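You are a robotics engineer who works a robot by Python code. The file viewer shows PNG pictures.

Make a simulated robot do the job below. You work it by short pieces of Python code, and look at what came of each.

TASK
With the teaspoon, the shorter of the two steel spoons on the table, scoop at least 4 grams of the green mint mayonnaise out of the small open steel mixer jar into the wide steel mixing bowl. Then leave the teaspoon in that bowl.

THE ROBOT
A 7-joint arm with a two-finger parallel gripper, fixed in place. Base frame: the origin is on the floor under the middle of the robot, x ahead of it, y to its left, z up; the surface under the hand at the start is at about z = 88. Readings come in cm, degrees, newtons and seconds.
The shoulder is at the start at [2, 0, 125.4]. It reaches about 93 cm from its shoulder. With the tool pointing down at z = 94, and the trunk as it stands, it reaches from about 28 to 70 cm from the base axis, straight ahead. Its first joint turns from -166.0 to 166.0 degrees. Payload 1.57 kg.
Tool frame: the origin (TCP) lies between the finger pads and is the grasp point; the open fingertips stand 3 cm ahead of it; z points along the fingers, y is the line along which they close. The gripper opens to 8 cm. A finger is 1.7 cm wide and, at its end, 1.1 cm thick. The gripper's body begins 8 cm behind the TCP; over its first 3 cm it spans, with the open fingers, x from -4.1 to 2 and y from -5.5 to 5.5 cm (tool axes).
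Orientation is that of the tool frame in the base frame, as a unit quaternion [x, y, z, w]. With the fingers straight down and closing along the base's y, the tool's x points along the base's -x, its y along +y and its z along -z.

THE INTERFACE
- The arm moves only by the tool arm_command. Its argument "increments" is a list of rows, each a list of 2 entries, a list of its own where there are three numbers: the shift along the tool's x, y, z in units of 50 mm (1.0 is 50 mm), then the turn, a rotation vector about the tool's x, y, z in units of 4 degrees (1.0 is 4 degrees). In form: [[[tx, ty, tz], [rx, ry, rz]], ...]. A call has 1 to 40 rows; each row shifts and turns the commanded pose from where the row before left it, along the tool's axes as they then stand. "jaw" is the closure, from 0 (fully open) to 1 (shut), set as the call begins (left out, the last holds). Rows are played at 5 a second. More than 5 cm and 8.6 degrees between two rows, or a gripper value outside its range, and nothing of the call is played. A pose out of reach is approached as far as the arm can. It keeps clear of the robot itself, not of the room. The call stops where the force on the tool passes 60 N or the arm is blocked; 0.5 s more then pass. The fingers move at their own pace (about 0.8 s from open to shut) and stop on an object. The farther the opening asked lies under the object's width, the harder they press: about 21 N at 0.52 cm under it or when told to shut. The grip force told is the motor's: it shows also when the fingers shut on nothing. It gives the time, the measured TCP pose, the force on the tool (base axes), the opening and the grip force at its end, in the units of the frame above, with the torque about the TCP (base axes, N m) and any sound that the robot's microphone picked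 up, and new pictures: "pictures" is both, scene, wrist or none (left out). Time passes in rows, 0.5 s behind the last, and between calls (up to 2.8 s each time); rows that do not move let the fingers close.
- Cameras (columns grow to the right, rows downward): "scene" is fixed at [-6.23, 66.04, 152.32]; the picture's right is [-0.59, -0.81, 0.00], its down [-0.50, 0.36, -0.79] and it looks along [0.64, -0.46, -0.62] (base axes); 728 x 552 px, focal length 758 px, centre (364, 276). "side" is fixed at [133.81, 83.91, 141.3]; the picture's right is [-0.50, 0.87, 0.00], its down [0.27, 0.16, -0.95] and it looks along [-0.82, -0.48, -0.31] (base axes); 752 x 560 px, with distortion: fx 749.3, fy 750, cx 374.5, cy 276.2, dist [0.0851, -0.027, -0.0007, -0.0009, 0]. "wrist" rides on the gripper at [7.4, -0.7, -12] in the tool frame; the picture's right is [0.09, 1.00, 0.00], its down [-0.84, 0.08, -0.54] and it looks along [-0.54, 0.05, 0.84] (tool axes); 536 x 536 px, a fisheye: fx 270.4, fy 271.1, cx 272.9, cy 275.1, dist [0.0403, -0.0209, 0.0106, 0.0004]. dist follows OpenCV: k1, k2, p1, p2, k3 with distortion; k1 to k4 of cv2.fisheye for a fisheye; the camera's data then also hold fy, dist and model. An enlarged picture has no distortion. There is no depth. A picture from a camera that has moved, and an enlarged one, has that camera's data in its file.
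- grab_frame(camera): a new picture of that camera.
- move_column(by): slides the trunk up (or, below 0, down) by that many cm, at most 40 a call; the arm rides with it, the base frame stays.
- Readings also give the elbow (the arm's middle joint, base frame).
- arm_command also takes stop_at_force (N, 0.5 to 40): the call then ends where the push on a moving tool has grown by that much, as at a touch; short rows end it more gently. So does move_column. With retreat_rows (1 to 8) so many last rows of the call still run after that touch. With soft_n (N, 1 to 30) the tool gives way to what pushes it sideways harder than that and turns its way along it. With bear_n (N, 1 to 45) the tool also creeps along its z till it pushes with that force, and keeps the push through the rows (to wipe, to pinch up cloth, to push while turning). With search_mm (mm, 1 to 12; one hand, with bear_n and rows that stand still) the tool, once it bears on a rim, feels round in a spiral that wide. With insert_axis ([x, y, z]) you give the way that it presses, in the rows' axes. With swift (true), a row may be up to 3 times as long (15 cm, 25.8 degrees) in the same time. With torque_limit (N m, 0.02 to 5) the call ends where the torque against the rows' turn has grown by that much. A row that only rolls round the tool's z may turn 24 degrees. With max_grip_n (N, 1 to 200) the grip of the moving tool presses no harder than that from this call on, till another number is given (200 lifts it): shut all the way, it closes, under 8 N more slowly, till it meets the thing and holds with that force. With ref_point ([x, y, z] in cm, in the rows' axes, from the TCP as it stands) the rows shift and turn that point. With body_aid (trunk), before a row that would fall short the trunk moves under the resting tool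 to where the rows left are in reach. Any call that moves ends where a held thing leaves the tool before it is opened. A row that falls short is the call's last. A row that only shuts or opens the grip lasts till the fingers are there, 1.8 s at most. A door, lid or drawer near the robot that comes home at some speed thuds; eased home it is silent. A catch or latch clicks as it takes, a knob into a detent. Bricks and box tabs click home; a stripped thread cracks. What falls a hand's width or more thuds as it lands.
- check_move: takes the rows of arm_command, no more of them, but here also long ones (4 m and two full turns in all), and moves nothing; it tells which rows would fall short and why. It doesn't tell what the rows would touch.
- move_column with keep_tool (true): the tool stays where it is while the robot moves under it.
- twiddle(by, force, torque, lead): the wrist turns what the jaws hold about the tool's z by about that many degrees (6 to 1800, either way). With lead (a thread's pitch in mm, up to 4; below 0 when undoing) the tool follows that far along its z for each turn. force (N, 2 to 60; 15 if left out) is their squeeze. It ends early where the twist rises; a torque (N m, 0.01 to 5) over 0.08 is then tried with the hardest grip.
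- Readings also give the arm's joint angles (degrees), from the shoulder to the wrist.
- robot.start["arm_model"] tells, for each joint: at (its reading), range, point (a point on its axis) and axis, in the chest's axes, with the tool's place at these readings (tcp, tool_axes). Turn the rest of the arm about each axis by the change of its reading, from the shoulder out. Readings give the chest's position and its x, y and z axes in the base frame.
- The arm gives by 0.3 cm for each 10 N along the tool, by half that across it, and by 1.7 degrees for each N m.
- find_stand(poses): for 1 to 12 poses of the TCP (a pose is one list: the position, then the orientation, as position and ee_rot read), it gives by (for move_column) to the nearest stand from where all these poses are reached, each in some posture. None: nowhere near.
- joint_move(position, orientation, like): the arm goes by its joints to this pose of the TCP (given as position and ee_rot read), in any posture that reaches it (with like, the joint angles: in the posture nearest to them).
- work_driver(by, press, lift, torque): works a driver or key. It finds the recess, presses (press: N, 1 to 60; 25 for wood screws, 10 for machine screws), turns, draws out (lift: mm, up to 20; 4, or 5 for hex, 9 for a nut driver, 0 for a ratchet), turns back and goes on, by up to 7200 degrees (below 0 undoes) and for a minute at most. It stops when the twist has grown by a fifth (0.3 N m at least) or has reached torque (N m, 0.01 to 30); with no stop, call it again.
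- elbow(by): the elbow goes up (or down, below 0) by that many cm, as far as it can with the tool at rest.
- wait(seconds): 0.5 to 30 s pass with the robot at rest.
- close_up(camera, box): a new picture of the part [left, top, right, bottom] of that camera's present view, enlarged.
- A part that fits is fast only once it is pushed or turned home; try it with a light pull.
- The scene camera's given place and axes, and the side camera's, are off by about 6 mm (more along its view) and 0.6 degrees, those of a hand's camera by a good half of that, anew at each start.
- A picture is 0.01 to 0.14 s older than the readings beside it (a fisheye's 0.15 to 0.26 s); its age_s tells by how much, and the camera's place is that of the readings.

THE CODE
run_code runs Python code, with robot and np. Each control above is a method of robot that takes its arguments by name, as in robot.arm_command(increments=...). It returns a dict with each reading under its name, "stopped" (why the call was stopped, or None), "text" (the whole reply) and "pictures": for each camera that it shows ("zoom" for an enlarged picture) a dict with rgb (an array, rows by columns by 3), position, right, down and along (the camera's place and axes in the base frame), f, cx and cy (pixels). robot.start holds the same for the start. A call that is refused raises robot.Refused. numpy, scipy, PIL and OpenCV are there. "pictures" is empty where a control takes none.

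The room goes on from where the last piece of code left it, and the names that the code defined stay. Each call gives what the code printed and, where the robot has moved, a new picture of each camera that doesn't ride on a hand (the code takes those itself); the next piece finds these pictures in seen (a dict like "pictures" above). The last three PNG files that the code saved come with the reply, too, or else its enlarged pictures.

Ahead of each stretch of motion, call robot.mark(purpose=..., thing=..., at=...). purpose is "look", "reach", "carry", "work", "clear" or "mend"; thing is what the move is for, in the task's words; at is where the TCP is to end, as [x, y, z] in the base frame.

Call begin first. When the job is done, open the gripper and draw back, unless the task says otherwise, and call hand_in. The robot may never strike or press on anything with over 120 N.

Request:
begin()

```text
The code runs in /workdir/runs/start0.
t: 0.0
position: [41.58, 25.91, 118.26]
ee_rot: [0.0, 1.0, 0.001, 0.001]
force: [0.3, 0.1, -0.7]
wrist_torque: [-0.01, -0.01, -0.05]
gripper_width: 7.99
grip_force: 0.0
joint angles: [-31.1, 23.1, 2.5, 101.4, -1.2, 55.5, 34.1]
elbow: [16.82, 9.04, 157.22]
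trunk travel left (down, up): [-43.4, 4.6]
chest position: [0.04, 0.0, 125.46]
chest axes: [[1.0, 0.0004, 0.0], [-0.0004, 1.0, 0.0], [0.0, 0.0, 1.0]]
at 0 s; pictures: scene, side
```

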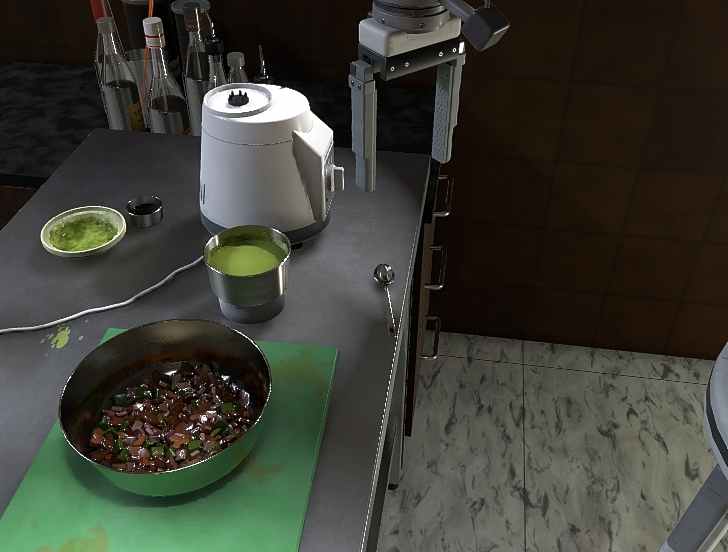

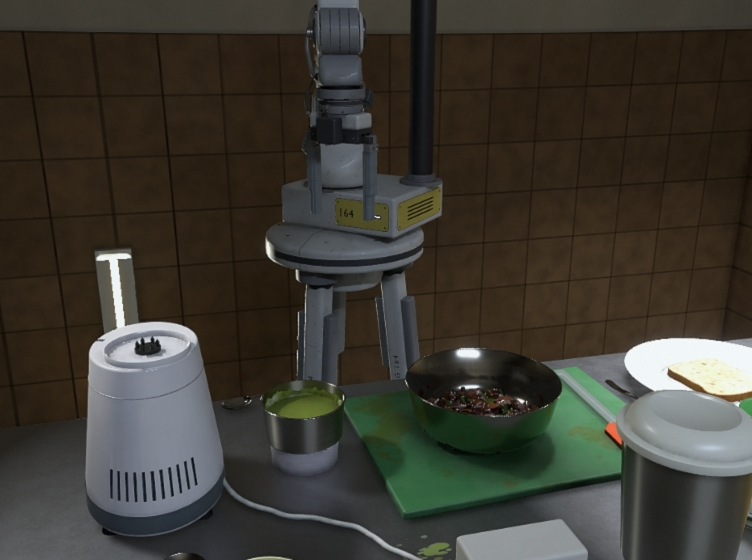

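```python
from PIL import Image
import cv2
print(robot.start.keys())
print(robot.start['arm_model'])
for k,v in robot.start['pictures'].items():
    print(k,{a:b for a,b in v.items() if a!='rgb'})
w=robot.grab_frame(camera='wrist')
print(w['text'])
W0=w['pictures']['wrist']
print({a:b for a,b in W0.items() if a!='rgb'})
Image.fromarray(W0['rgb']).resize((1072,1072),Image.LANCZOS).save('w0.png')
z=robot.close_up(camera='scene',box=[330,240,450,360]); Z1=z['pictures']['zoom']; Image.fromarray(Z1['rgb']).save('z1.png'); print(z['text'])
print({a:b for a,b in Z1.items() if a!='rgb'})
z=robot.close_up(camera='side',box=[200,350,370,490]); Z2=z['pictures']['zoom']; Image.fromarray(Z2['rgb']).save('z2.png')
```

```text
dict_keys(['stopped', 'text', 't', 'position', 'ee_rot', 'force', 'wrist_torque', 'gripper_width', 'grip_force', 'joint angles', 'elbow', 'trunk travel left (down, up)', 'chest position', 'chest axes', 'pictures', 'arm_model'])
{'at': [-31.12, 23.11, 2.53, 101.39, -1.2, 55.52, 34.1], 'range': [[-164.0, 164.0], [-84.0, 118.0], [-147.0, 147.0], [2.0, 147.0], [-164.0, 164.0], [-115.0, 115.0], [-172.0, 172.0]], 'point': [[2.0, 0.0, -14.0], [2.0, 0.0, 0.0], [5.63, 2.19, 9.93], [16.71, 9.06, 31.77], [25.78, 15.12, 28.43], [41.55, 25.81, 15.34], [41.55, 25.81, 8.34]], 'axis': [[0.0, 0.0, -1.0], [-0.5169, 0.8561, 0.0], [0.336, 0.2029, 0.9197], [-0.5511, 0.8343, 0.0173], [0.6824, 0.4625, -0.566], [-0.561, 0.8278, 0.0001], [0.0, 0.0001, -1.0]], 'slides': [False, False, False, False, False, False, False], 'tcp': [41.55, 25.81, -7.16], 'tool_axes': [[-1.0, -0.0004, 0.0], [-0.0004, 1.0, 0.0001], [0.0, 0.0001, -1.0]]}
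scene {'position': array([ -6.23,  66.04, 152.32]), 'right': array([-0.5897, -0.8076,  0.    ]), 'down': array([-0.4984,  0.3639, -0.7869]), 'along': array([ 0.6355, -0.464 , -0.6171]), 'f': 758.3, 'cx': 364.0, 'cy': 276.0, 'age_s': 0.068}
wrist {'position': array([ 34.1 ,  25.11, 130.28]), 'right': array([-9.260e-02,  9.957e-01,  3.000e-04]), 'down': array([0.8364, 0.0777, 0.5425]), 'along': array([ 0.5402,  0.0504, -0.8401]), 'f': 270.4, 'cx': 272.9, 'cy': 275.1, 'fy': 271.1, 'dist': array([ 0.0403, -0.0209,  0.0106,  0.0004]), 'model': 'fisheye', 'age_s': 0.245}
side {'position': array([133.81,  83.91, 141.3 ]), 'right': array([-0.5011,  0.8654,  0.    ]), 'down': array([ 0.2679,  0.1551, -0.9509]), 'along': array([-0.8229, -0.4764, -0.3095]), 'f': 749.3, 'cx': 374.5, 'cy': 276.2, 'fy': 750.0, 'dist': array([ 0.0851, -0.027 , -0.0007, -0.0009,  0.    ]), 'model': 'radial', 'age_s': 0.084}
taken
{'position': array([ 34.1 ,  25.11, 130.28]), 'right': array([-9.260e-02,  9.957e-01,  3.000e-04]), 'down': array([0.8364, 0.0777, 0.5425]), 'along': array([ 0.5402,  0.0504, -0.8401]), 'f': 270.4, 'cx': 272.9, 'cy': 275.1, 'fy': 271.1, 'dist': array([ 0.0403, -0.0209,  0.0106,  0.0004]), 'model': 'fisheye', 'age_s': 0.245}
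4.60 times; it has an f, cx and cy of its own
{'position': array([ -6.23,  66.04, 152.32]), 'right': array([-0.5897, -0.8076,  0.    ]), 'down': array([-0.4984,  0.3639, -0.7869]), 'along': array([ 0.6355, -0.464 , -0.6171]), 'f': 3488.2, 'cx': 244.4, 'cy': 165.6, 'age_s': 0.068}
at 0 s; pictures: w0.png, z1.png, z2.png
```

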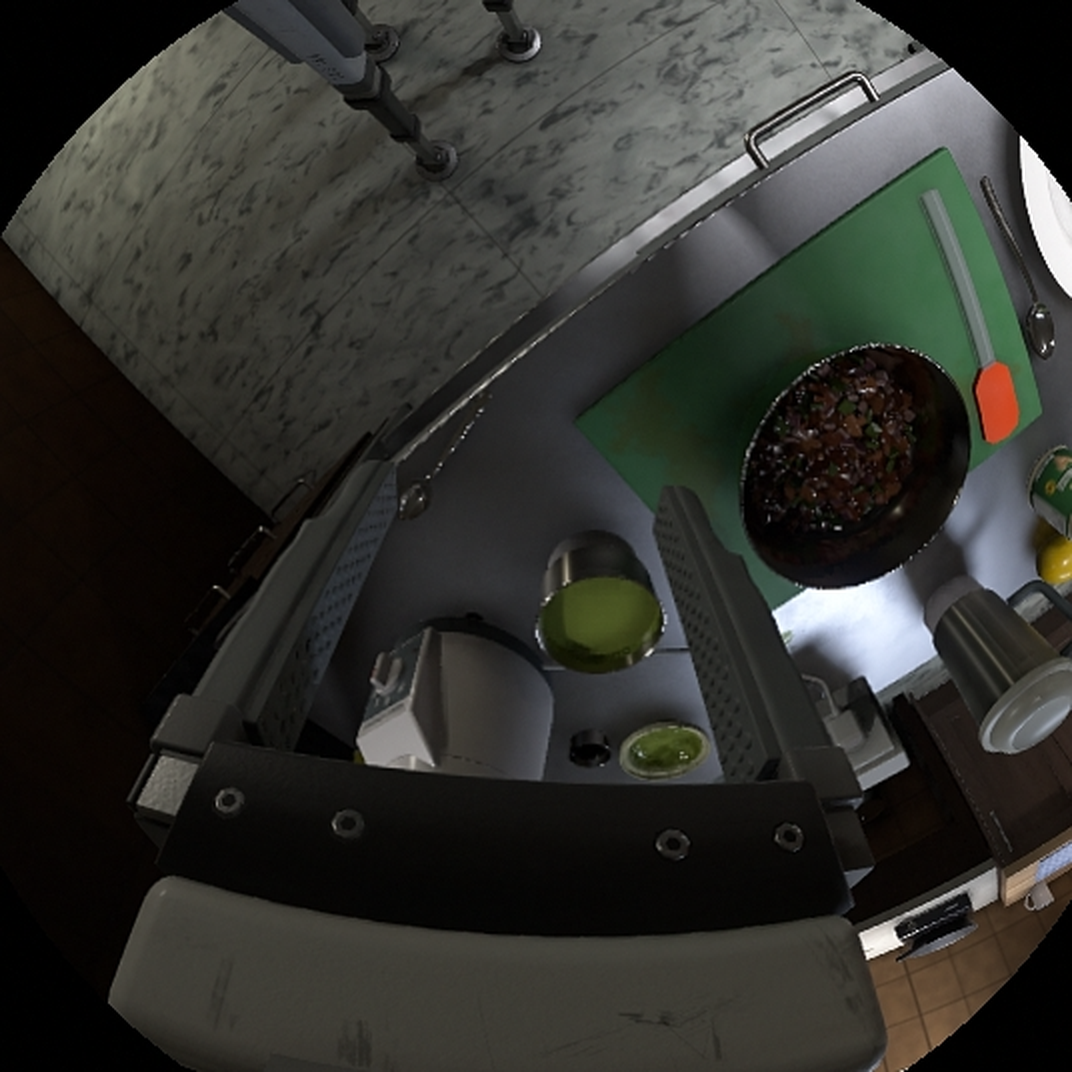

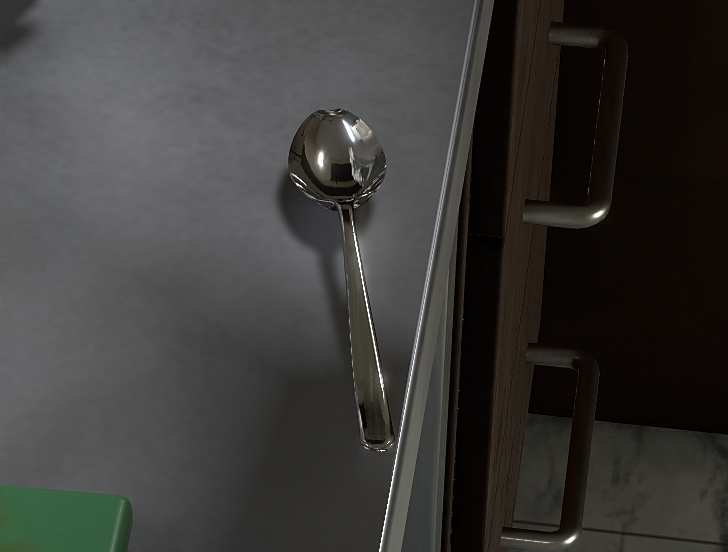

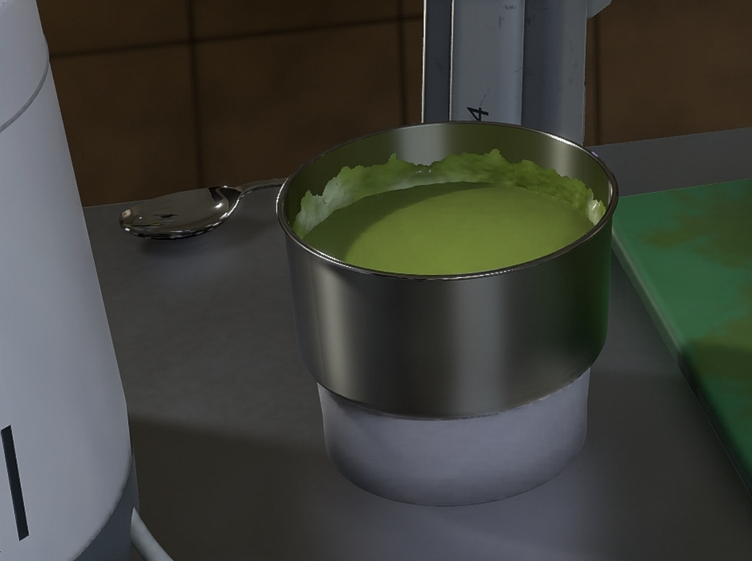

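```python
from scipy.spatial.transform import Rotation as Rot
from scipy.optimize import least_squares
np.set_printoptions(precision=3,suppress=True)
S0=robot.start['pictures']['scene']; D0=robot.start['pictures']['side']
def ray(c,u,v):
    fx=c['f']; fy=c.get('fy',fx)
    K=np.array([[fx,0,c['cx']],[0,fy,c['cy']],[0,0,1.]])
    m=c.get('model')
    p=np.array([[[u,v]]],float)
    if m=='fisheye': x,y=cv2.fisheye.undistortPoints(p,K,np.array(c['dist'],float))[0,0]
    elif m: x,y=cv2.undistortPoints(p,K,np.array(c['dist'],float))[0,0]
    else: x,y=(u-c['cx'])/fx,(v-c['cy'])/fy
    d=x*np.array(c['right'])+y*np.array(c['down'])+np.array(c['along'])
    return np.array(c['position'],float), d/np.linalg.norm(d)
def onz(c,u,v,z):
    o,d=ray(c,u,v); return o+d*(z-o[2])/d[2]
def proj(c,P):
    P=np.atleast_2d(np.array(P,float))-c['position']
    X=np.stack([P@c['right'],P@c['down'],P@c['along']],1)
    fx=c['f']; fy=c.get('fy',fx)
    K=np.array([[fx,0,c['cx']],[0,fy,c['cy']],[0,0,1.]])
    m=c.get('model')
    if m=='fisheye': uv=cv2.fisheye.projectPoints(X[None],np.zeros(3),np.zeros(3),K,np.array(c['dist'],float))[0][0]
    else: uv=cv2.projectPoints(X,np.zeros(3),np.zeros(3),K,np.array(c['dist'],float) if m else None)[0][:,0]
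    return uv
def tri(*obs):
    A=np.zeros((3,3));b=np.zeros(3);rs=[]
    for c,u,v in obs:
        o,d=ray(c,u,v);M=np.eye(3)-np.outer(d,d);A+=M;b+=M@o;rs.append((o,M))
    p=np.linalg.solve(A,b)
    return p,[round(float(np.linalg.norm(M@(p-o))),2) for o,M in rs]
def zoom(cam,box,name):
    z=robot.close_up(camera=cam,box=box)['pictures']['zoom']; Image.fromarray(z['rgb']).save(name); return z
print('tip',onz(Z1,330,110,89),'neck',onz(Z1,346,205,89),'end',onz(Z1,379,448,88.3))
print(tri((Z1,330,110),(Z2,120,215)),tri((Z1,346,205),(Z2,240,190)))
print(tri((Z1,330,110),(Z2,120,215),(W0,402/2,519/2)))
print('other',onz(W0,985/2,178/2,88.3),onz(W0,1047/2,358/2,89))
Z3=zoom('wrist',[180,180,280,280],'z3.png')
Z4=zoom('scene',[185,210,315,335],'z4.png')
Z5=zoom('scene',[40,300,300,510],'z5.png')
```

```text
tip [59.647 14.758 89.   ] neck [55.745 17.142 89.   ] end [47.596 22.247 88.3  ]
(array([59.319, 14.957, 89.4  ]), [0.1, 0.1]) (array([55.448, 17.345, 89.347]), [0.05, 0.05])
(array([58.958, 14.685, 89.179]), [0.51, 0.13, 0.51])
other [20.035 61.494 88.3  ] [33.51  74.996 89.   ]
at 0 s; pictures: z3.png, z4.png, z5.png
```

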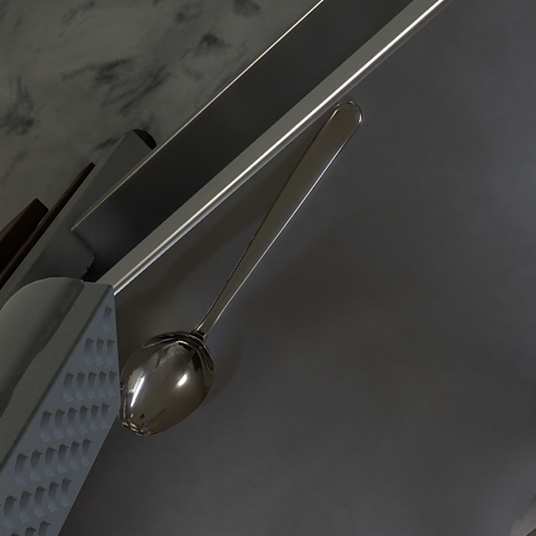

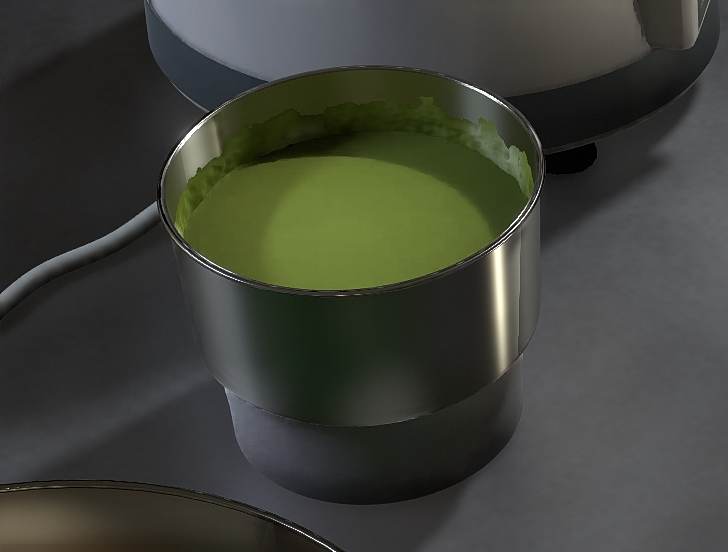

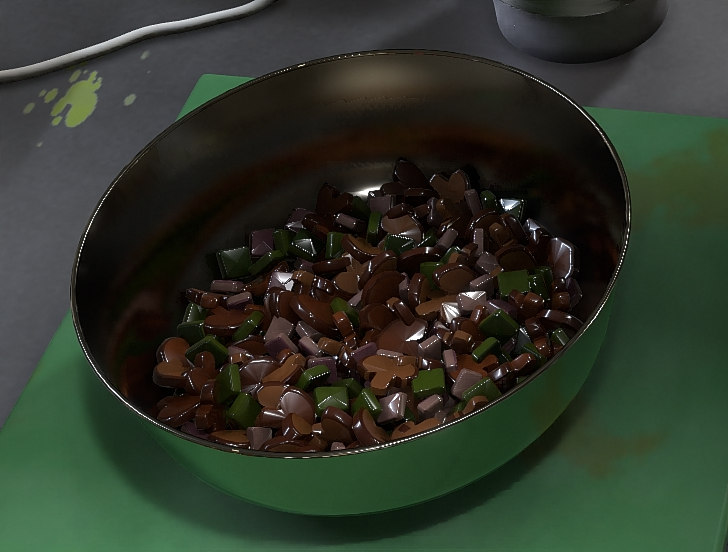

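```python
Z6=zoom('side',[390,330,580,470],'z6.png')
Z7=zoom('wrist',[250,250,350,350],'z7.png')
Z8=zoom('wrist',[355,160,500,305],'z8.png')
for z in (Z3,Z7,Z8): print({a:b for a,b in z.items() if a!='rgb'})
```

```text
{'position': array([ 34.1 ,  25.11, 130.28]), 'right': array([-0.093,  0.996,  0.   ]), 'down': array([0.836, 0.078, 0.542]), 'along': array([ 0.54,  0.05, -0.84]), 'f': 1347.9, 'cx': 499.3, 'cy': 510.0, 'age_s': 0.245}
{'position': array([ 34.1 ,  25.11, 130.28]), 'right': array([-0.093,  0.996,  0.   ]), 'down': array([0.836, 0.078, 0.542]), 'along': array([ 0.54,  0.05, -0.84]), 'f': 1388.6, 'cx': 120.2, 'cy': 132.5, 'age_s': 0.245}
{'position': array([ 34.1 ,  25.11, 130.28]), 'right': array([-0.093,  0.996,  0.   ]), 'down': array([0.836, 0.078, 0.542]), 'along': array([ 0.54,  0.05, -0.84]), 'f': 628.6, 'cx': -197.1, 'cy': 408.3, 'age_s': 0.245}
at 0 s; pictures: z6.png, z7.png, z8.png
```

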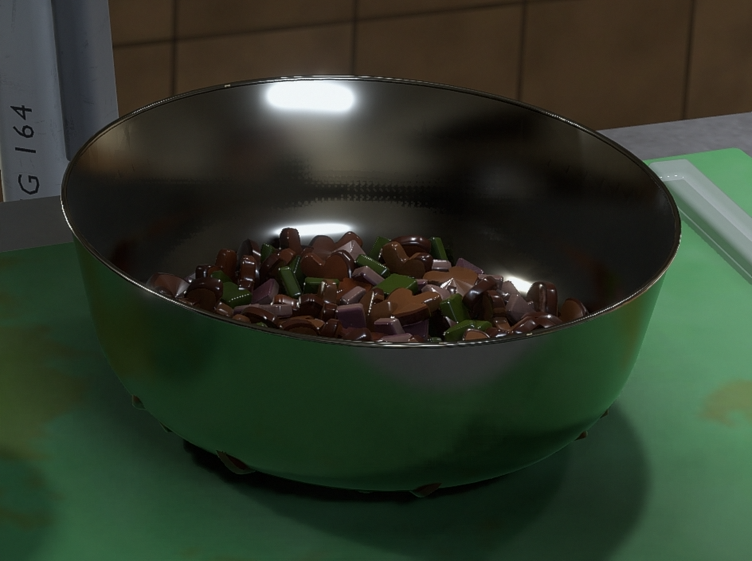

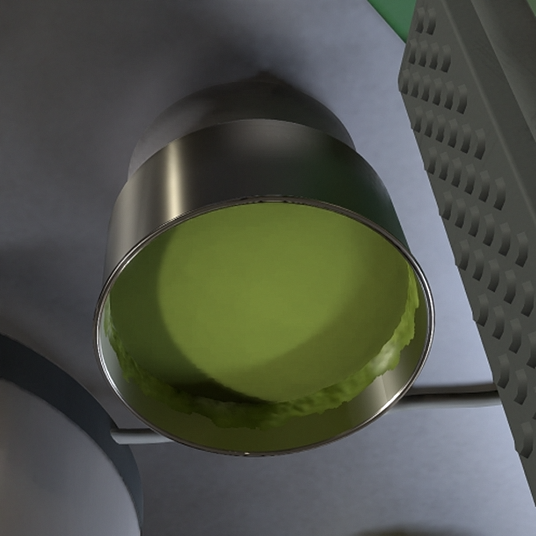

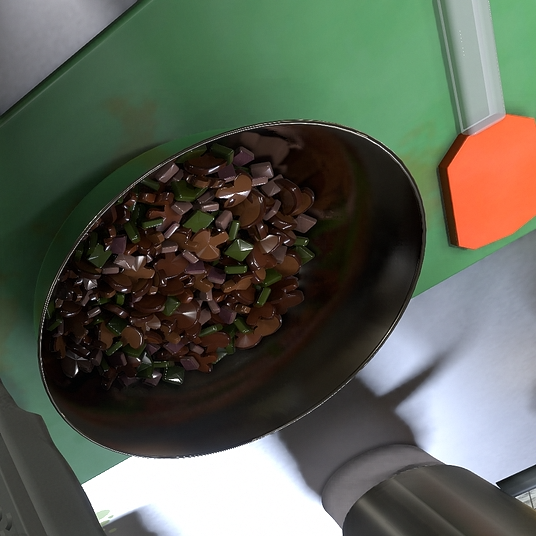

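```python
jar_obs=[('scene',Z4,[(157,195),(180,143),(230,101),(300,73),(370,65),(440,75),(500,101),(535,137),(545,175),(528,220),(480,259),(400,287),(320,296),(250,287),(195,261),(166,228)]),
('side',Z2,[(276,205),(300,168),(360,138),(460,121),(540,130),(600,161),(619,194),(600,231),(540,262),(440,279),(360,272),(300,244)]),
('wrist',Z7,[(94,325),(115,269),(170,221),(270,195),(350,211),(410,255),(436,320),(415,382),(350,435),(250,456),(170,438),(115,390)])]
bowl_obs=[('scene',Z5,[(70,295),(90,218),(150,141),(250,80),(330,56),(410,49),(500,63),(580,105),(622,165),(631,215),(610,295),(550,366),(460,422),(380,449),(290,458),(200,444),(120,402),(80,342)]),
('side',Z6,[(61,198),(90,140),(180,95),(330,75),(480,92),(600,133),(665,185),(682,230),(655,285),(560,329),(420,346),(280,334),(150,292),(80,243)]),
('wrist',Z8,[(39,345),(60,270),(120,194),(200,143),(295,120),(370,139),(415,185),(426,235),(405,312),(350,380),(270,434),(170,458),(90,440),(50,395)])]
pts={'tip':[('scene',Z1,330,110),('side',Z2,120,217),('wrist',Z3,135,433)],
'neck':[('scene',Z1,346,203),('side',Z2,240,191),('wrist',Z3,199,334)],
'end':[('scene',Z1,379,449),('wrist',Z3,354,102)],
'bc':[('scene',S0,339.5,348),('wrist',W0,576/2-.25,419/2-.25)],
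'bc2':[('scene',Z5,203,74),('side',D0,405,513)],
'bc3':[('side',D0,578,366.5),('wrist',W0,945/2-.25,148/2-.25)],
'cpl':[('scene',S0,238,97),('side',D0,147.5,346)]}
names=['scene','side','wrist']
def adj(c,d):
    c=dict(c);R=Rot.from_rotvec(np.radians(d[3:])).as_matrix()
    c['position']=np.array(c['position'])+d[:3]
    for k in('right','down','along'):c[k]=R@np.array(c[k])
    return c
def circ_res(c,uv,C):
    r=[]
    for u,v in uv:
        o,d=ray(c,u,v);p=o+d*(C[2]-o[2])/d[2];e=p[:2]-C[:2];n=e/np.linalg.norm(e)
        t=np.array([-n[1],n[0],0]);m=np.cross(t,d);m/=np.linalg.norm(m)
        r.append((np.linalg.norm(e)-C[3])*abs(m[:2]@n))
    return r
def res(x):
    D={n:x[6*i:6*i+6] for i,n in enumerate(names)};r=[]
    for n in names:
        s=.55 if n=='wrist' else 1
        r+=list(D[n][:3]/(.45*s))+list(D[n][3:]/(.4*s))
    for n,c,uv in jar_obs:r+=list(np.array(circ_res(adj(c,D[n]),uv,x[18:22]))/.05)
    for n,c,uv in bowl_obs:r+=list(np.array(circ_res(adj(c,D[n]),uv,x[22:26]))/.08)
    for i,(k,ob) in enumerate(pts.items()):
        p=x[26+3*i:29+3*i]
        for n,c,u,v in ob:
            o,d=ray(adj(c,D[n]),u,v);r+=list(np.cross(d,p-o)/(.08 if i<3 else .2))
    return np.array(r)
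x0=np.r_[np.zeros(18),[61,33,97,4.7],[47,51,97,10],np.concatenate([tri(*[o[1:] for o in ob])[0] for ob in pts.values()])]
sol=least_squares(res,x0);x=sol.x
cov=np.linalg.inv(sol.jac.T@sol.jac);sd=np.sqrt(np.diag(cov))
print(sol.cost,len(sol.fun));print(x[:18].reshape(3,6));print('jar',x[18:22],sd[18:22],'bowl',x[22:26],sd[22:26])
for i,k in enumerate(pts):print(k,x[26+3*i:29+3*i],sd[26+3*i:29+3*i])
DB={n:x[6*i:6*i+6].copy() for i,n in enumerate(names)}
JAR=x[18:22].copy();BOWL=x[22:26].copy()
def fitc(obs,cxy,z0,r0,rfix=None):
    f=lambda y:np.concatenate([circ_res(adj(c,DB[n]),uv,np.r_[cxy,y[0],rfix or y[1]]) for n,c,uv in obs])
    s=least_squares(f,[z0,r0]);return s.x,np.abs(s.fun).max()
print('jar foot',fitc([('scene',Z4,[(240,450),(290,490),(360,504),(440,493),(500,455)]),('side',Z2,[(335,470),(380,496),(450,506),(520,495),(575,463)])],JAR[:2],88,3.8))
print('jar step',fitc([('scene',Z4,[(225,387),(280,415),(350,427),(430,417),(500,382)]),('side',Z2,[(320,384),(370,409),(440,419),(520,408),(588,372)])],JAR[:2],91,4.2))
print('mayo',fitc([('scene',Z4,[(190,218),(230,173),(300,142),(380,130),(450,140),(505,172)]),('side',Z2,[(305,235),(340,208),(400,189),(470,182),(540,192),(585,215)]),('wrist',Z7,[(120,340),(170,384),(270,402),(350,375),(400,320)])],JAR[:2],95,4.4))
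```

```text
20.524221798497845 152
[[-0.191 -0.038  0.329 -0.063  0.519 -0.206]
 [-0.095 -0.186 -0.069 -0.037 -0.027 -0.186]
 [ 0.086  0.068 -0.079 -0.084  0.072  0.134]]
jar [62.998 32.504 96.448  5.41 ] [0.229 0.236 0.278 0.023] bowl [46.961 50.608 96.836 10.34 ] [0.216 0.225 0.271 0.042]
tip [58.59  14.558 88.991] [0.245 0.283 0.324]
neck [54.655 16.922 88.967] [0.239 0.275 0.323]
end [46.673 21.826 88.05 ] [0.246 0.26  0.357]
bc [48.078 28.903 89.123] [0.335 0.287 0.5  ]
bc2 [68.151 49.984 88.842] [0.316 0.278 0.347]
bc3 [19.193 56.221 88.742] [0.344 0.302 0.376]
cpl [ 79.401  23.49  108.084] [0.33  0.315 0.304]
jar foot (array([87.844,  4.283]), np.float64(0.07751512561510844))
jar step (array([91.327,  4.874]), np.float64(0.08696068175075335))
mayo (array([94.439,  4.955]), np.float64(0.06639373663894518))
at 0 s; pictures: none, as the robot has not moved
```

```python
Z9=zoom('scene',[340,115,461,207],'z9.png')
Z10=zoom('side',[285,150,410,243],'z10.png')
Z11=zoom('scene',[328,254,449,346],'z11.png')
Image.fromarray(Z11['rgb'][:,200:520]).resize((640,1104),Image.LANCZOS).save('z11.png')
print(Z11['f'],Z11['rgb'].shape)
```

```text
4549.8 (552, 728, 3)
at 0 s; pictures: z9.png, z10.png, z11.png
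```

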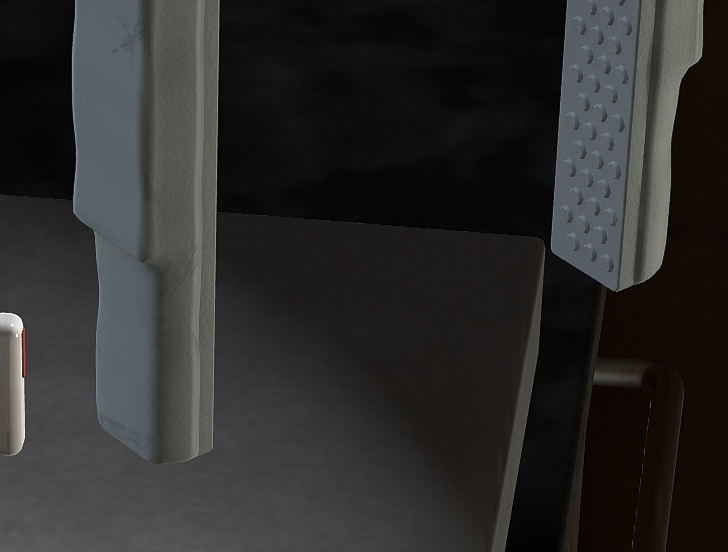

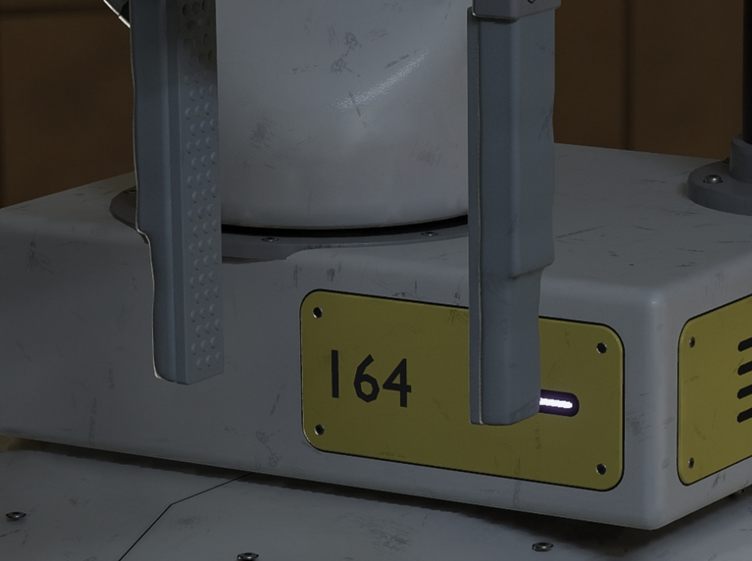

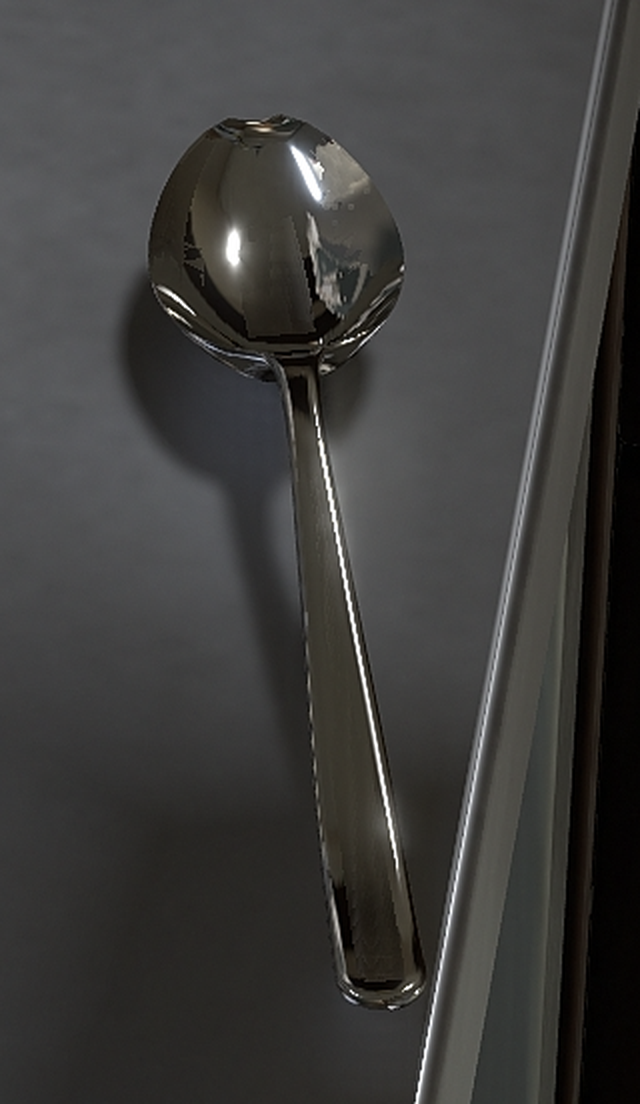

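```python
P0=np.array(robot.start['position']);R0=Rot.from_quat(robot.start['ee_rot'])
def tp(p,P=P0,R=R0):return P+R.apply(p)
known=[('scene',Z9,552,249,tp([-.85,-4,3])),('scene',Z9,617,291,tp([.85,-4,3])),('scene',Z9,213,449,tp([.85,4,3])),
('side',Z10,187,384,tp([-.85,-4,3])),('side',Z10,223,372,tp([.85,-4,3])),('side',Z10,470,423,tp([-.85,4,3])),
('wrist',Z3,113,286,tp([.85,-4,3])),('wrist',Z7,399,90,tp([-.85,4,3]))]
for n,c,u,v,p in known:print(n,(u,v),proj(adj(c,DB[n]),p))
def res2(x):
    D={n:x[6*i:6*i+6] for i,n in enumerate(names)};r=list(res(x))
    for n,c,u,v,p in known:
        o,d=ray(adj(c,D[n]),u,v);r+=list(np.cross(d,p-o)/.06)
    return np.array(r)
sol=least_squares(res2,x);x=sol.x
cov=np.linalg.inv(sol.jac.T@sol.jac);sd=np.sqrt(np.diag(cov))
print(sol.cost,len(sol.fun));print(x[:18].reshape(3,6));print('jar',x[18:22],sd[18:22],'bowl',x[22:26],sd[22:26])
PT={}
for i,k in enumerate(pts):PT[k]=x[26+3*i:29+3*i].copy();print(k,PT[k],sd[26+3*i:29+3*i])
DB={n:x[6*i:6*i+6].copy() for i,n in enumerate(names)}
JAR=x[18:22].copy();BOWL=x[22:26].copy()
print('jar foot',fitc([('scene',Z4,[(240,450),(290,490),(360,504),(440,493),(500,455)]),('side',Z2,[(335,470),(380,496),(450,506),(520,495),(575,463)])],JAR[:2],88,3.8))
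print('jar step',fitc([('scene',Z4,[(225,387),(280,415),(350,427),(430,417),(500,382)]),('side',Z2,[(320,384),(370,409),(440,419),(520,408),(588,372)])],JAR[:2],91,4.2))
print('mayo',fitc([('scene',Z4,[(190,218),(230,173),(300,142),(380,130),(450,140),(505,172)]),('side',Z2,[(305,235),(340,208),(400,189),(470,182),(540,192),(585,215)]),('wrist',Z7,[(120,340),(170,384),(270,402),(350,375),(400,320)])],JAR[:2],95,4.4))
sd_=PT['tip']-PT['end'];sd_[2]=0;L=np.linalg.norm(sd_);sd_/=L;sn=np.array([-sd_[1],sd_[0],0]);print(L,np.degrees(np.arctan2(sd_[1],sd_[0])))
c=adj(Z11,DB['scene'])
for v,ul,ur in[(118,225,295),(262,148,405),(365,278,322),(400,285,322),(450,290,329),(500,294,339),(600,303,358),(700,310,377),(800,318,395),(900,329,413),(970,337,426)]:
    o,d=ray(c,200+(ul+ur)/4,v/2);p=o+d*((PT['end']-o)@sn)/(d@sn)
    print(round((p-PT['end'])@sd_,2),round(p[2],2),'w',round((ur-ul)/2/c['f']*((p-o)@c['along']),2))
print('edge',onz(c,200+415/2,1100/2,87.9),onz(c,200+604/2,0,87.9))
```

```text
scene (552, 249) [[531.039 267.405]]
scene (617, 291) [[599.009 310.507]]
scene (213, 449) [[203.005 464.908]]
side (187, 384) [[214.112 384.442]]
side (223, 372) [[251.653 371.073]]
side (470, 423) [[490.656 421.75 ]]
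wrist (113, 286) [[173.425 266.897]]
wrist (399, 90) [[438.279  68.255]]
33.86169703343077 176
[[-0.064  0.04   0.065  0.05   0.512 -0.168]
 [-0.886 -0.314 -0.359  0.008  0.062 -0.326]
 [-0.134  0.591 -0.309  0.029 -0.023  0.103]]
jar [62.582 33.009 96.588  5.365] [0.093 0.07  0.075 0.019] bowl [46.687 50.961 96.988 10.258] [0.09  0.091 0.085 0.035]
tip [58.187 15.251 89.2  ] [0.102 0.096 0.116]
neck [54.286 17.596 89.182] [0.095 0.089 0.115]
end [46.385 22.453 88.267] [0.13  0.101 0.207]
bc [47.783 29.457 89.331] [0.265 0.173 0.414]
bc2 [67.73  50.345 89.048] [0.25  0.188 0.212]
bc3 [19.17  56.585 88.973] [0.254 0.203 0.249]
cpl [ 78.88   24.044 108.109] [0.246 0.201 0.176]
jar foot (array([88.068,  4.26 ]), np.float64(0.06961541329345662))
jar step (array([91.512,  4.838]), np.float64(0.08279301637068598))
mayo (array([94.602,  4.91 ]), np.float64(0.055432569254068594))
13.826218563144279 -31.393680685867327
13.21 89.61 w 0.79
11.34 89.01 w 2.87
9.0 89.43 w 0.48
8.61 89.25 w 0.4
7.97 89.07 w 0.42
7.26 88.96 w 0.49
5.84 88.75 w 0.59
4.53 88.47 w 0.71
3.24 88.19 w 0.81
1.87 88.02 w 0.88
0.89 87.93 w 0.92
edge [45.444 22.885 87.9  ] [58.832  9.521 87.9  ]
at 0 s; pictures: none, as the robot has not moved
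```

```python
from scipy.spatial.transform import Slerp
from scipy.interpolate import PchipInterpolator
AM=robot.start['arm_model'];CH=np.array(robot.start['chest position'])
def fk(q):
    R=Rot.identity();t=np.zeros(3);el=None
    for i in range(7):
        a=np.array(AM['axis'][i]);p=np.array(AM['point'][i])
        if i==3: el=R.apply(p)+t+CH
        Ri=Rot.from_rotvec(a*np.radians(q[i]-AM['at'][i]))
        t=R.apply(p-Ri.apply(p))+t;R=R*Ri
    return R.apply(AM['tcp'])+t+CH,R*Rot.from_matrix(np.array(AM['tool_axes']).T),el
RG=np.array(AM['range'])
def ik(P,R,q0):
    def f(q):
        p,r,_=fk(q);return np.r_[p-P,np.degrees((r*R.inv()).as_rotvec())*.5,(q-q0)*.004]
    s=least_squares(f,np.clip(q0,RG[:,0]+.1,RG[:,1]-.1),bounds=(RG[:,0],RG[:,1]));return s.x,np.linalg.norm(s.fun[:6])
def SR(h,p=0,r=0):return Rot.from_euler('ZYX',[h,p,r],degrees=True)   # spoon frame: x to tip, z out of its bowl; p>0 tip down
TH=35;th=np.radians(TH)
R_ST=Rot.from_matrix(np.array([[-np.cos(th),0,-np.sin(th)],[0,1,0],[np.sin(th),0,-np.cos(th)]]).T)
HEAD=-31.4;ZT=88.05
SC0=PT['end']+sd_*11.5;SC0[2]=89.2
corner=PT['end']+sd_*3.4;corner[2]=ZT+.08
Rg=SR(HEAD)*R_ST;Pg=corner-Rg.apply([.85,0,3])
t_ST=SR(HEAD).inv().apply(Pg-SC0);print(Pg,t_ST)
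def tool_of(c,h,p=0,r=0):
    S=SR(h,p,r);return np.array(c)+S.apply(t_ST),S*R_ST
q=np.array(AM['at']);
def hv(h):return np.array([np.cos(np.radians(h)),np.sin(np.radians(h)),0])
J=np.r_[JAR[:2],0];B=np.r_[BOWL[:2],0];Zv=np.array([0,0,1.])
for nm,a in [('grasp',(SC0,HEAD)),('entry',(J-1*hv(30)+97*Zv,30,45)),('deep',(J+1.7*hv(30)+93.7*Zv,30,30)),('out',(J+1*hv(30)+99.5*Zv,30,0)),('bowl',(B+99.5*Zv,40,0)),('tip60',(B+96*Zv,40,60)),('tip75',(B+96*Zv,40,75)),('roll45',(B+96*Zv,40,50,45)),('roll90',(B+96*Zv,40,50,90)),('roll120',(B+96*Zv,40,55,120)),('bowl',(B+99.5*Zv,40,0)),('roll-45',(B+96*Zv,40,50,-45)),('roll-90',(B+96*Zv,40,50,-90)),('roll-120',(B+96*Zv,40,55,-120))]:
    P,R=tool_of(*a);q,e=ik(P,R,q);print(nm,P,R.apply([0,0,1]),q.round(0),round(e,2),fk(q)[2].round(0))
ST={'r':robot.start}
def cur():return np.array(ST['r']['position']),Rot.from_quat(ST['r']['ee_rot'])
def rows_of(poses,start=None):
    P,R=start or cur();rows=[]
    for p,r in poses:
        rows.append([(R.inv().apply(p-P)/5).tolist(),(np.degrees((R.inv()*r).as_rotvec())/4).tolist()]);P,R=p,r
    return rows
def play(poses,**k):
    rows=rows_of(poses);a=np.array(rows)
    print('rows',len(rows),'max cm',round(np.linalg.norm(a[:,0],axis=1).max()*5,2),'max deg',round(np.linalg.norm(a[:,1],axis=1).max()*4,2))
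    r=robot.arm_command(increments=rows,**k);ST['r']=r;print(r['text']);return r
def ease(n):
    t=np.arange(1,n+1)/n;return t*t*(3-2*t)
def line(P1,R1,n,start=None,e=True):
    P,R=start or cur();sl=Slerp([0,1],Rot.concatenate([R,R1]))
    return [(P+(P1-P)*t,sl(min(t,1))) for t in (ease(n) if e else np.arange(1,n+1)/n)]
print(robot.check_move(increments=rows_of(line(Pg+2.5*Zv,Rg,14)))['text'])
```

```text
[48.413 21.216 91.075] [-9.124 -0.001  1.875]
grasp [48.413 21.216 91.075] [ 0.49  -0.299 -0.819] [-71.  70. -40. 106.  18.   8.  69.] 0.01 [ 16.  32. 136.]
entry [ 57.278  29.945 104.778] [-0.15  -0.087 -0.985] [-36.  67. -18.  48.  17.  78.  -8.] 0.01 [ 31.  19. 137.]
deep [58.024 30.375 99.886] [ 0.075  0.044 -0.996] [-37.  61. -17.  68.  20.  48. -13.] 0.0 [ 29.  19. 140.]
out [ 55.547  28.946 101.375] [ 0.497  0.287 -0.819] [-25.  46.   4. 105.  11.  -6. -15.] 0.01 [ 28.  12. 148.]
bowl [ 39.698  45.096 101.375] [ 0.439  0.369 -0.819] [-59.  45.  -7. 109.  26.  -8. -11.] 0.0 [ 17.  24. 149.]
tip60 [ 44.437  49.072 104.84 ] [-0.324 -0.272 -0.906] [-49.  84. -14.  11.  17. 106.   7.] 3.18 [ 26.  27. 126.]
tip75 [ 46.266  50.607 105.299] [-0.492 -0.413 -0.766] [-48.  85. -12.  11.  17. 113.   7.] 9.4 [ 27.  26. 125.]
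roll45 [ 43.824  46.828 103.842] [-0.43   0.395 -0.812] [-40.  64.  -7.  60.  44.  71.   7.] 0.01 [ 28.  21. 138.]
roll90 [ 43.399  45.755 102.989] [-0.244  0.864 -0.439] [-26.  61.   4.  88.  84.  58. -10.] 0.0 [ 32.  15. 140.]
roll120 [ 43.132  45.86  102.936] [ 0.053  0.971 -0.235] [-22.  62.  11. 101. 115.  60. -19.] 0.0 [ 33.  13. 139.]
bowl [ 39.698  45.096 101.375] [ 0.439  0.369 -0.819] [-46.  45.   9. 109.  56. -14. -48.] 0.01 [ 21.  20. 148.]
roll-45 [ 42.121  48.86  103.842] [ 0.315 -0.492 -0.812] [-72.  78. -37.  38.   4.  85. -15.] 0.02 [ 15.  33. 130.]
roll-90 [ 40.989  48.628 102.99 ] [ 0.809 -0.391 -0.439] [-94.  80. -48.  66. -18.  57. -21.] 0.0 [  2.  36. 130.]
roll-120 [ 41.046  48.348 102.937] [ 0.965 -0.116 -0.235] [-106.   86.  -57.   84.  -34.   35.  -21.] 0.0 [ -5.  35. 126.]
every row is in reach
at 0 s; pictures: scene, side
```

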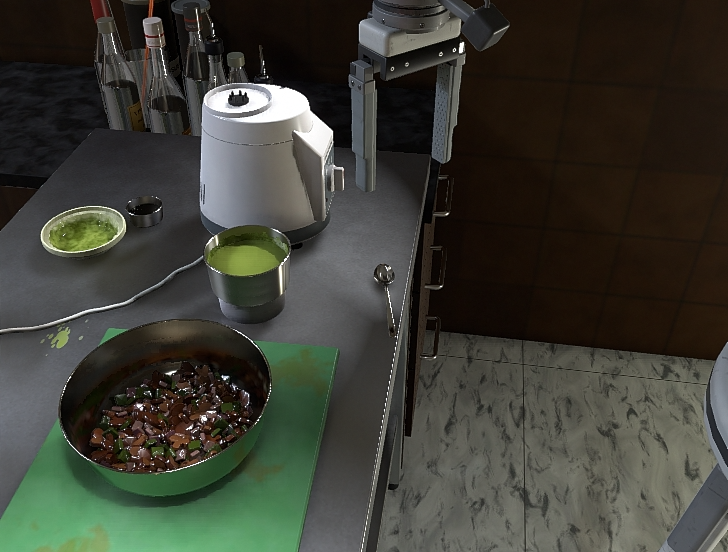

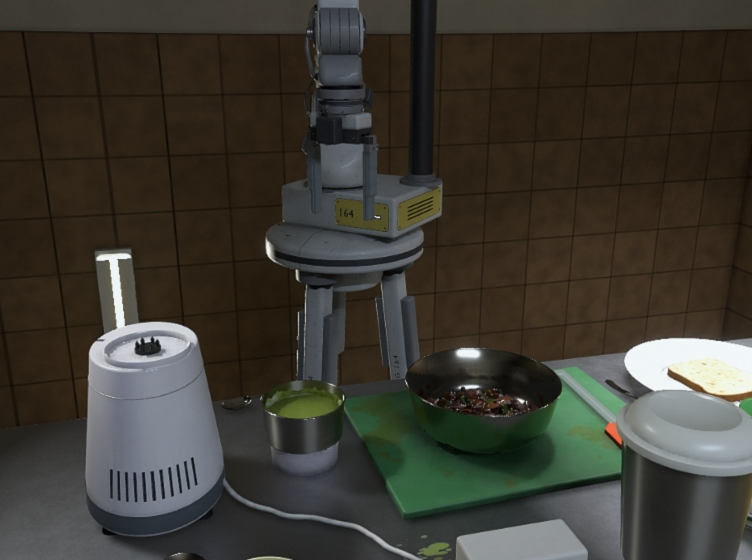

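```python
robot.mark(purpose='reach',thing='teaspoon',at=Pg.tolist())
r=play(line(Pg+1.6*Zv,Rg,14),jaw=0.69,pictures='wrist')
W1=r['pictures']['wrist']
Za=zoom('wrist',[190,170,350,330],'za.png')
Zb=zoom('scene',[328,254,449,346],'zb.png')
Image.fromarray(W1['rgb']).resize((804,804),Image.LANCZOS).save('w1.png')
P,R=cur();print(P-Pg,np.degrees((R*Rg.inv()).as_rotvec()))
```

```text
rows 14 max cm 2.86 max deg 4.96
t: 3.4
position: [48.44, 20.99, 92.69]
ee_rot: [0.256, 0.919, -0.084, 0.289]
force: [0.3, 0.0, 0.4]
wrist_torque: [-0.07, 0.04, -0.02]
gripper_width: 2.45
grip_force: 0.0
joint angles: [-67.6, 64.9, -36.8, 106.7, -11.4, 9.1, 93.8]
elbow: [16.47, 30.34, 138.17]
joints allow a turn about the tool's z of: [150.0, -320.0]
trunk travel left (down, up): [-43.4, 4.6]
chest position: [0.04, 0.0, 125.46]
chest axes: [[1.0, 0.0, 0.0], [0.0, 1.0, 0.0], [0.0, 0.0, 1.0]]
[ 0.027 -0.226  1.615] [-0.323  0.177  0.152]
at 3 s; pictures: scene, side, za.png, zb.png, w1.png
```

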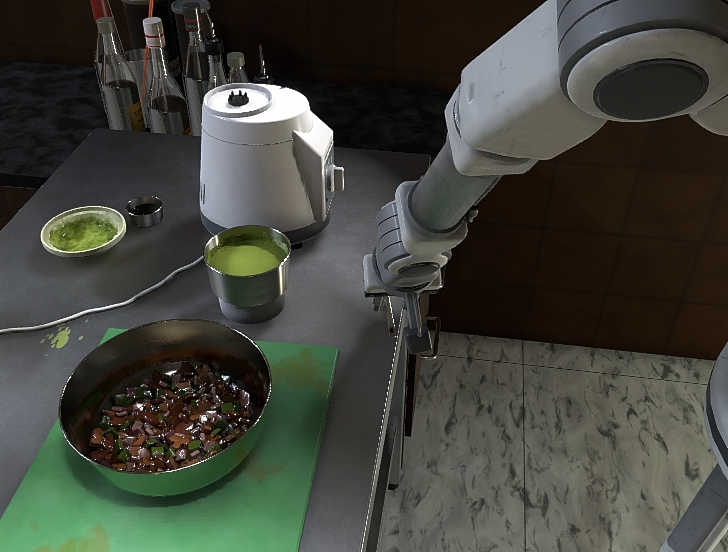

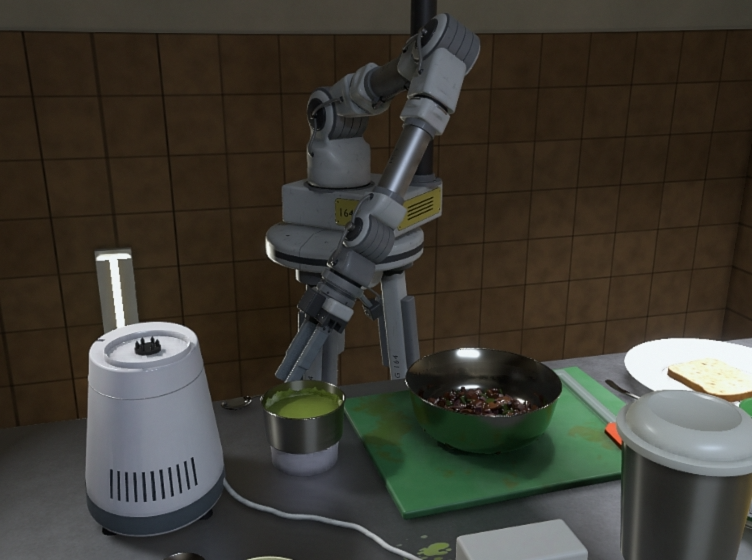

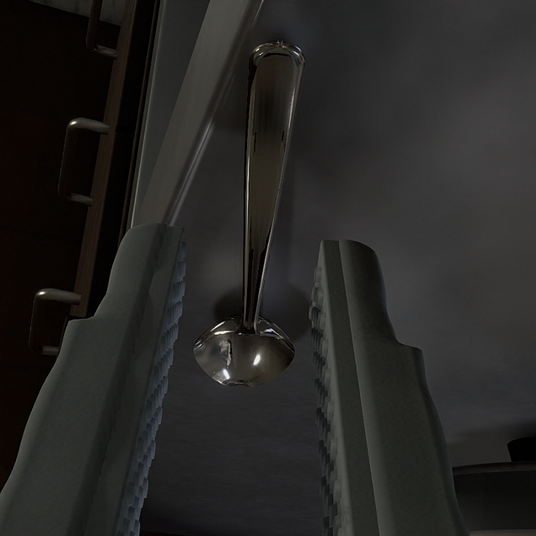

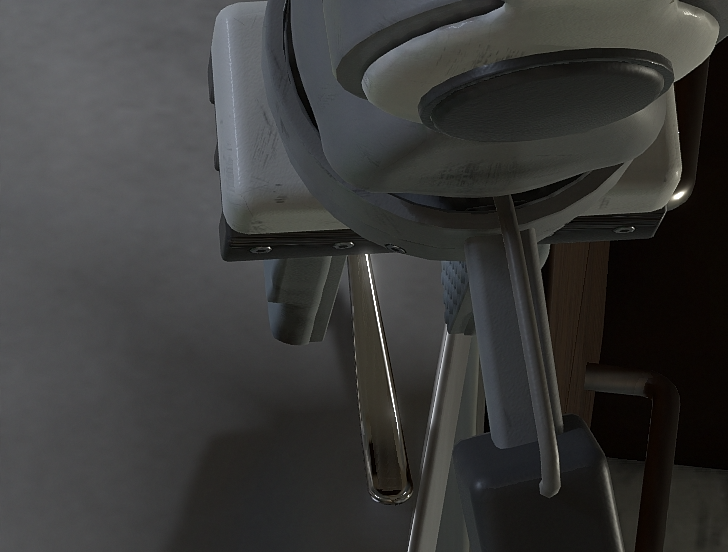

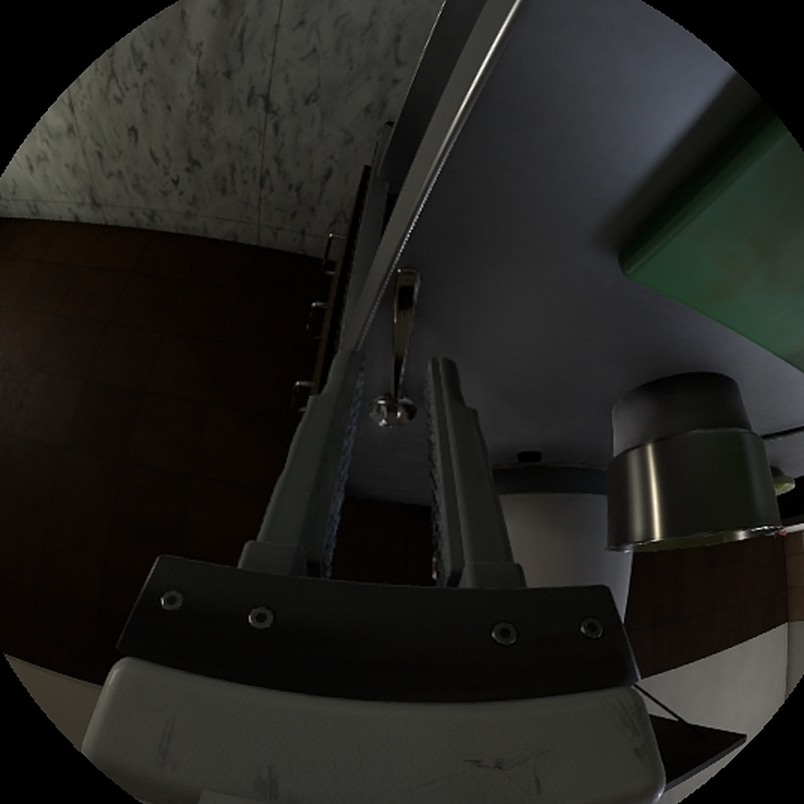

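```python
def wadj(c,R):
    M=R*R0.inv();return adj(c,np.r_[M.apply(DB['wrist'][:3]),M.apply(DB['wrist'][3:])])
P1,R1=cur();ca=wadj(Za,R1);cb=adj(Zb,DB['scene'])
print('fingers in wrist',proj(ca,[tp([.85,-1.225,3],P1,R1),tp([.85,1.225,3],P1,R1)]),'seen (184,227),(322,240)')
print('fingers in scene',proj(cb,[tp([.85,-1.225,3],P1,R1),tp([.85,1.225,3],P1,R1)]),'seen (449,333),(322,340)')
print(proj(ca,[PT['tip'],PT['neck'],PT['end']]),'seen (240,385),(249,329),(278,44)')
print('end',tri((ca,278,44),(adj(Z1,DB['scene']),379,449),(adj(Z3,DB['wrist']),354,102)))
print('tip',tri((ca,240,385),(adj(Z1,DB['scene']),330,110),(adj(Z2,DB['side']),120,217)))
# handle height from where the two views see the same width
for v,ul,ur in[(70,249,304),(100,247,298),(150,246,289),(200,245,280),(250,244,269),(300,243,260)]:
    o,d=ray(ca,(ul+ur)/2,v)
    out=[]
    for s in np.arange(0,9.1,.1):
        t=(s-(o-PT['end'])@sd_)/(d@sd_);p=o+t*d;w=(ur-ul)/ca['f']*((p-o)@ca['along'])
        out.append((abs(w-np.interp(s,[.9,1.87,3.24,4.53,5.84,7.26,8,8.6],[.92,.88,.81,.71,.59,.49,.42,.4])),s,p[2],(p-PT['end'])@sn,w))
    print(v,np.array(min(out)))
```

```text
fingers in wrist [[184.797 231.014]
 [311.918 241.693]] seen (184,227),(322,240)
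fingers in scene [[445.861 331.251]
 [329.551 338.201]] seen (449,333),(322,340)
[[241.211 390.302]
 [246.55  330.214]
 [277.32   45.489]] seen (240,385),(249,329),(278,44)
end (array([46.391, 22.453, 88.246]), [0.01, 0.08, 0.08])
tip (array([58.149, 15.19 , 89.121]), [0.09, 0.03, 0.1])
70 [ 0.002  0.6   88.237  0.031  0.918]
100 [ 0.003  1.4   88.21   0.019  0.897]
150 [ 0.     2.9   88.184  0.028  0.827]
200 [ 0.004  4.3   88.417  0.031  0.724]
250 [ 0.003  6.2   88.535  0.017  0.568]
300 [ 0.002  8.1   88.878  0.019  0.419]
at 3 s; pictures: none, as the robot has not moved
```

```python
corner=PT['end']+sd_*4.35+sn*.02;corner[2]=88.0
Pg=corner-Rg.apply([.85,0,3])
robot.mark(purpose='reach',thing='teaspoon',at=Pg.tolist())
ps=line(Pg+.5*Zv,Rg,4,e=False)+[(Pg+z*Zv,Rg) for z in(.33,.22,.13,.05,-.03,-.1)]
r=play(ps,stop_at_force=2.0,pictures='none')
P,R=cur();print(tp([.85,0,3],P,R),P-Pg,np.degrees((R*Rg.inv()).as_rotvec()))
Za=zoom('wrist',[210,180,320,290],'za.png')
```

```text
rows 10 max cm 0.37 max deg 0.1
t: 6.2
position: [49.12, 20.83, 90.93]
ee_rot: [0.257, 0.918, -0.08, 0.291]
force: [-0.4, -0.8, -0.1]
wrist_torque: [-0.02, 0.0, 0.0]
gripper_width: 2.44
grip_force: 0.0
joint angles: [-66.4, 67.7, -36.4, 104.8, -10.7, 7.7, 94.0]
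elbow: [17.57, 31.01, 136.5]
joints allow a turn about the tool's z of: [150.0, -320.0]
trunk travel left (down, up): [-43.5, 4.5]
chest position: [0.04, 0.0, 125.45]
chest axes: [[1.0, 0.0, 0.0], [0.0, 1.0, 0.0], [0.0, 0.0, 1.0]]
stopped in row 10: the force on the tool changed by as much as was asked; the commanded pose now lies on the row's line, as far along as the tool got
[50.006 20.302 87.987] [-0.114  0.092 -0.015] [ 0.063 -0.194  0.169]
at 6 s; pictures: scene, side, za.png
```

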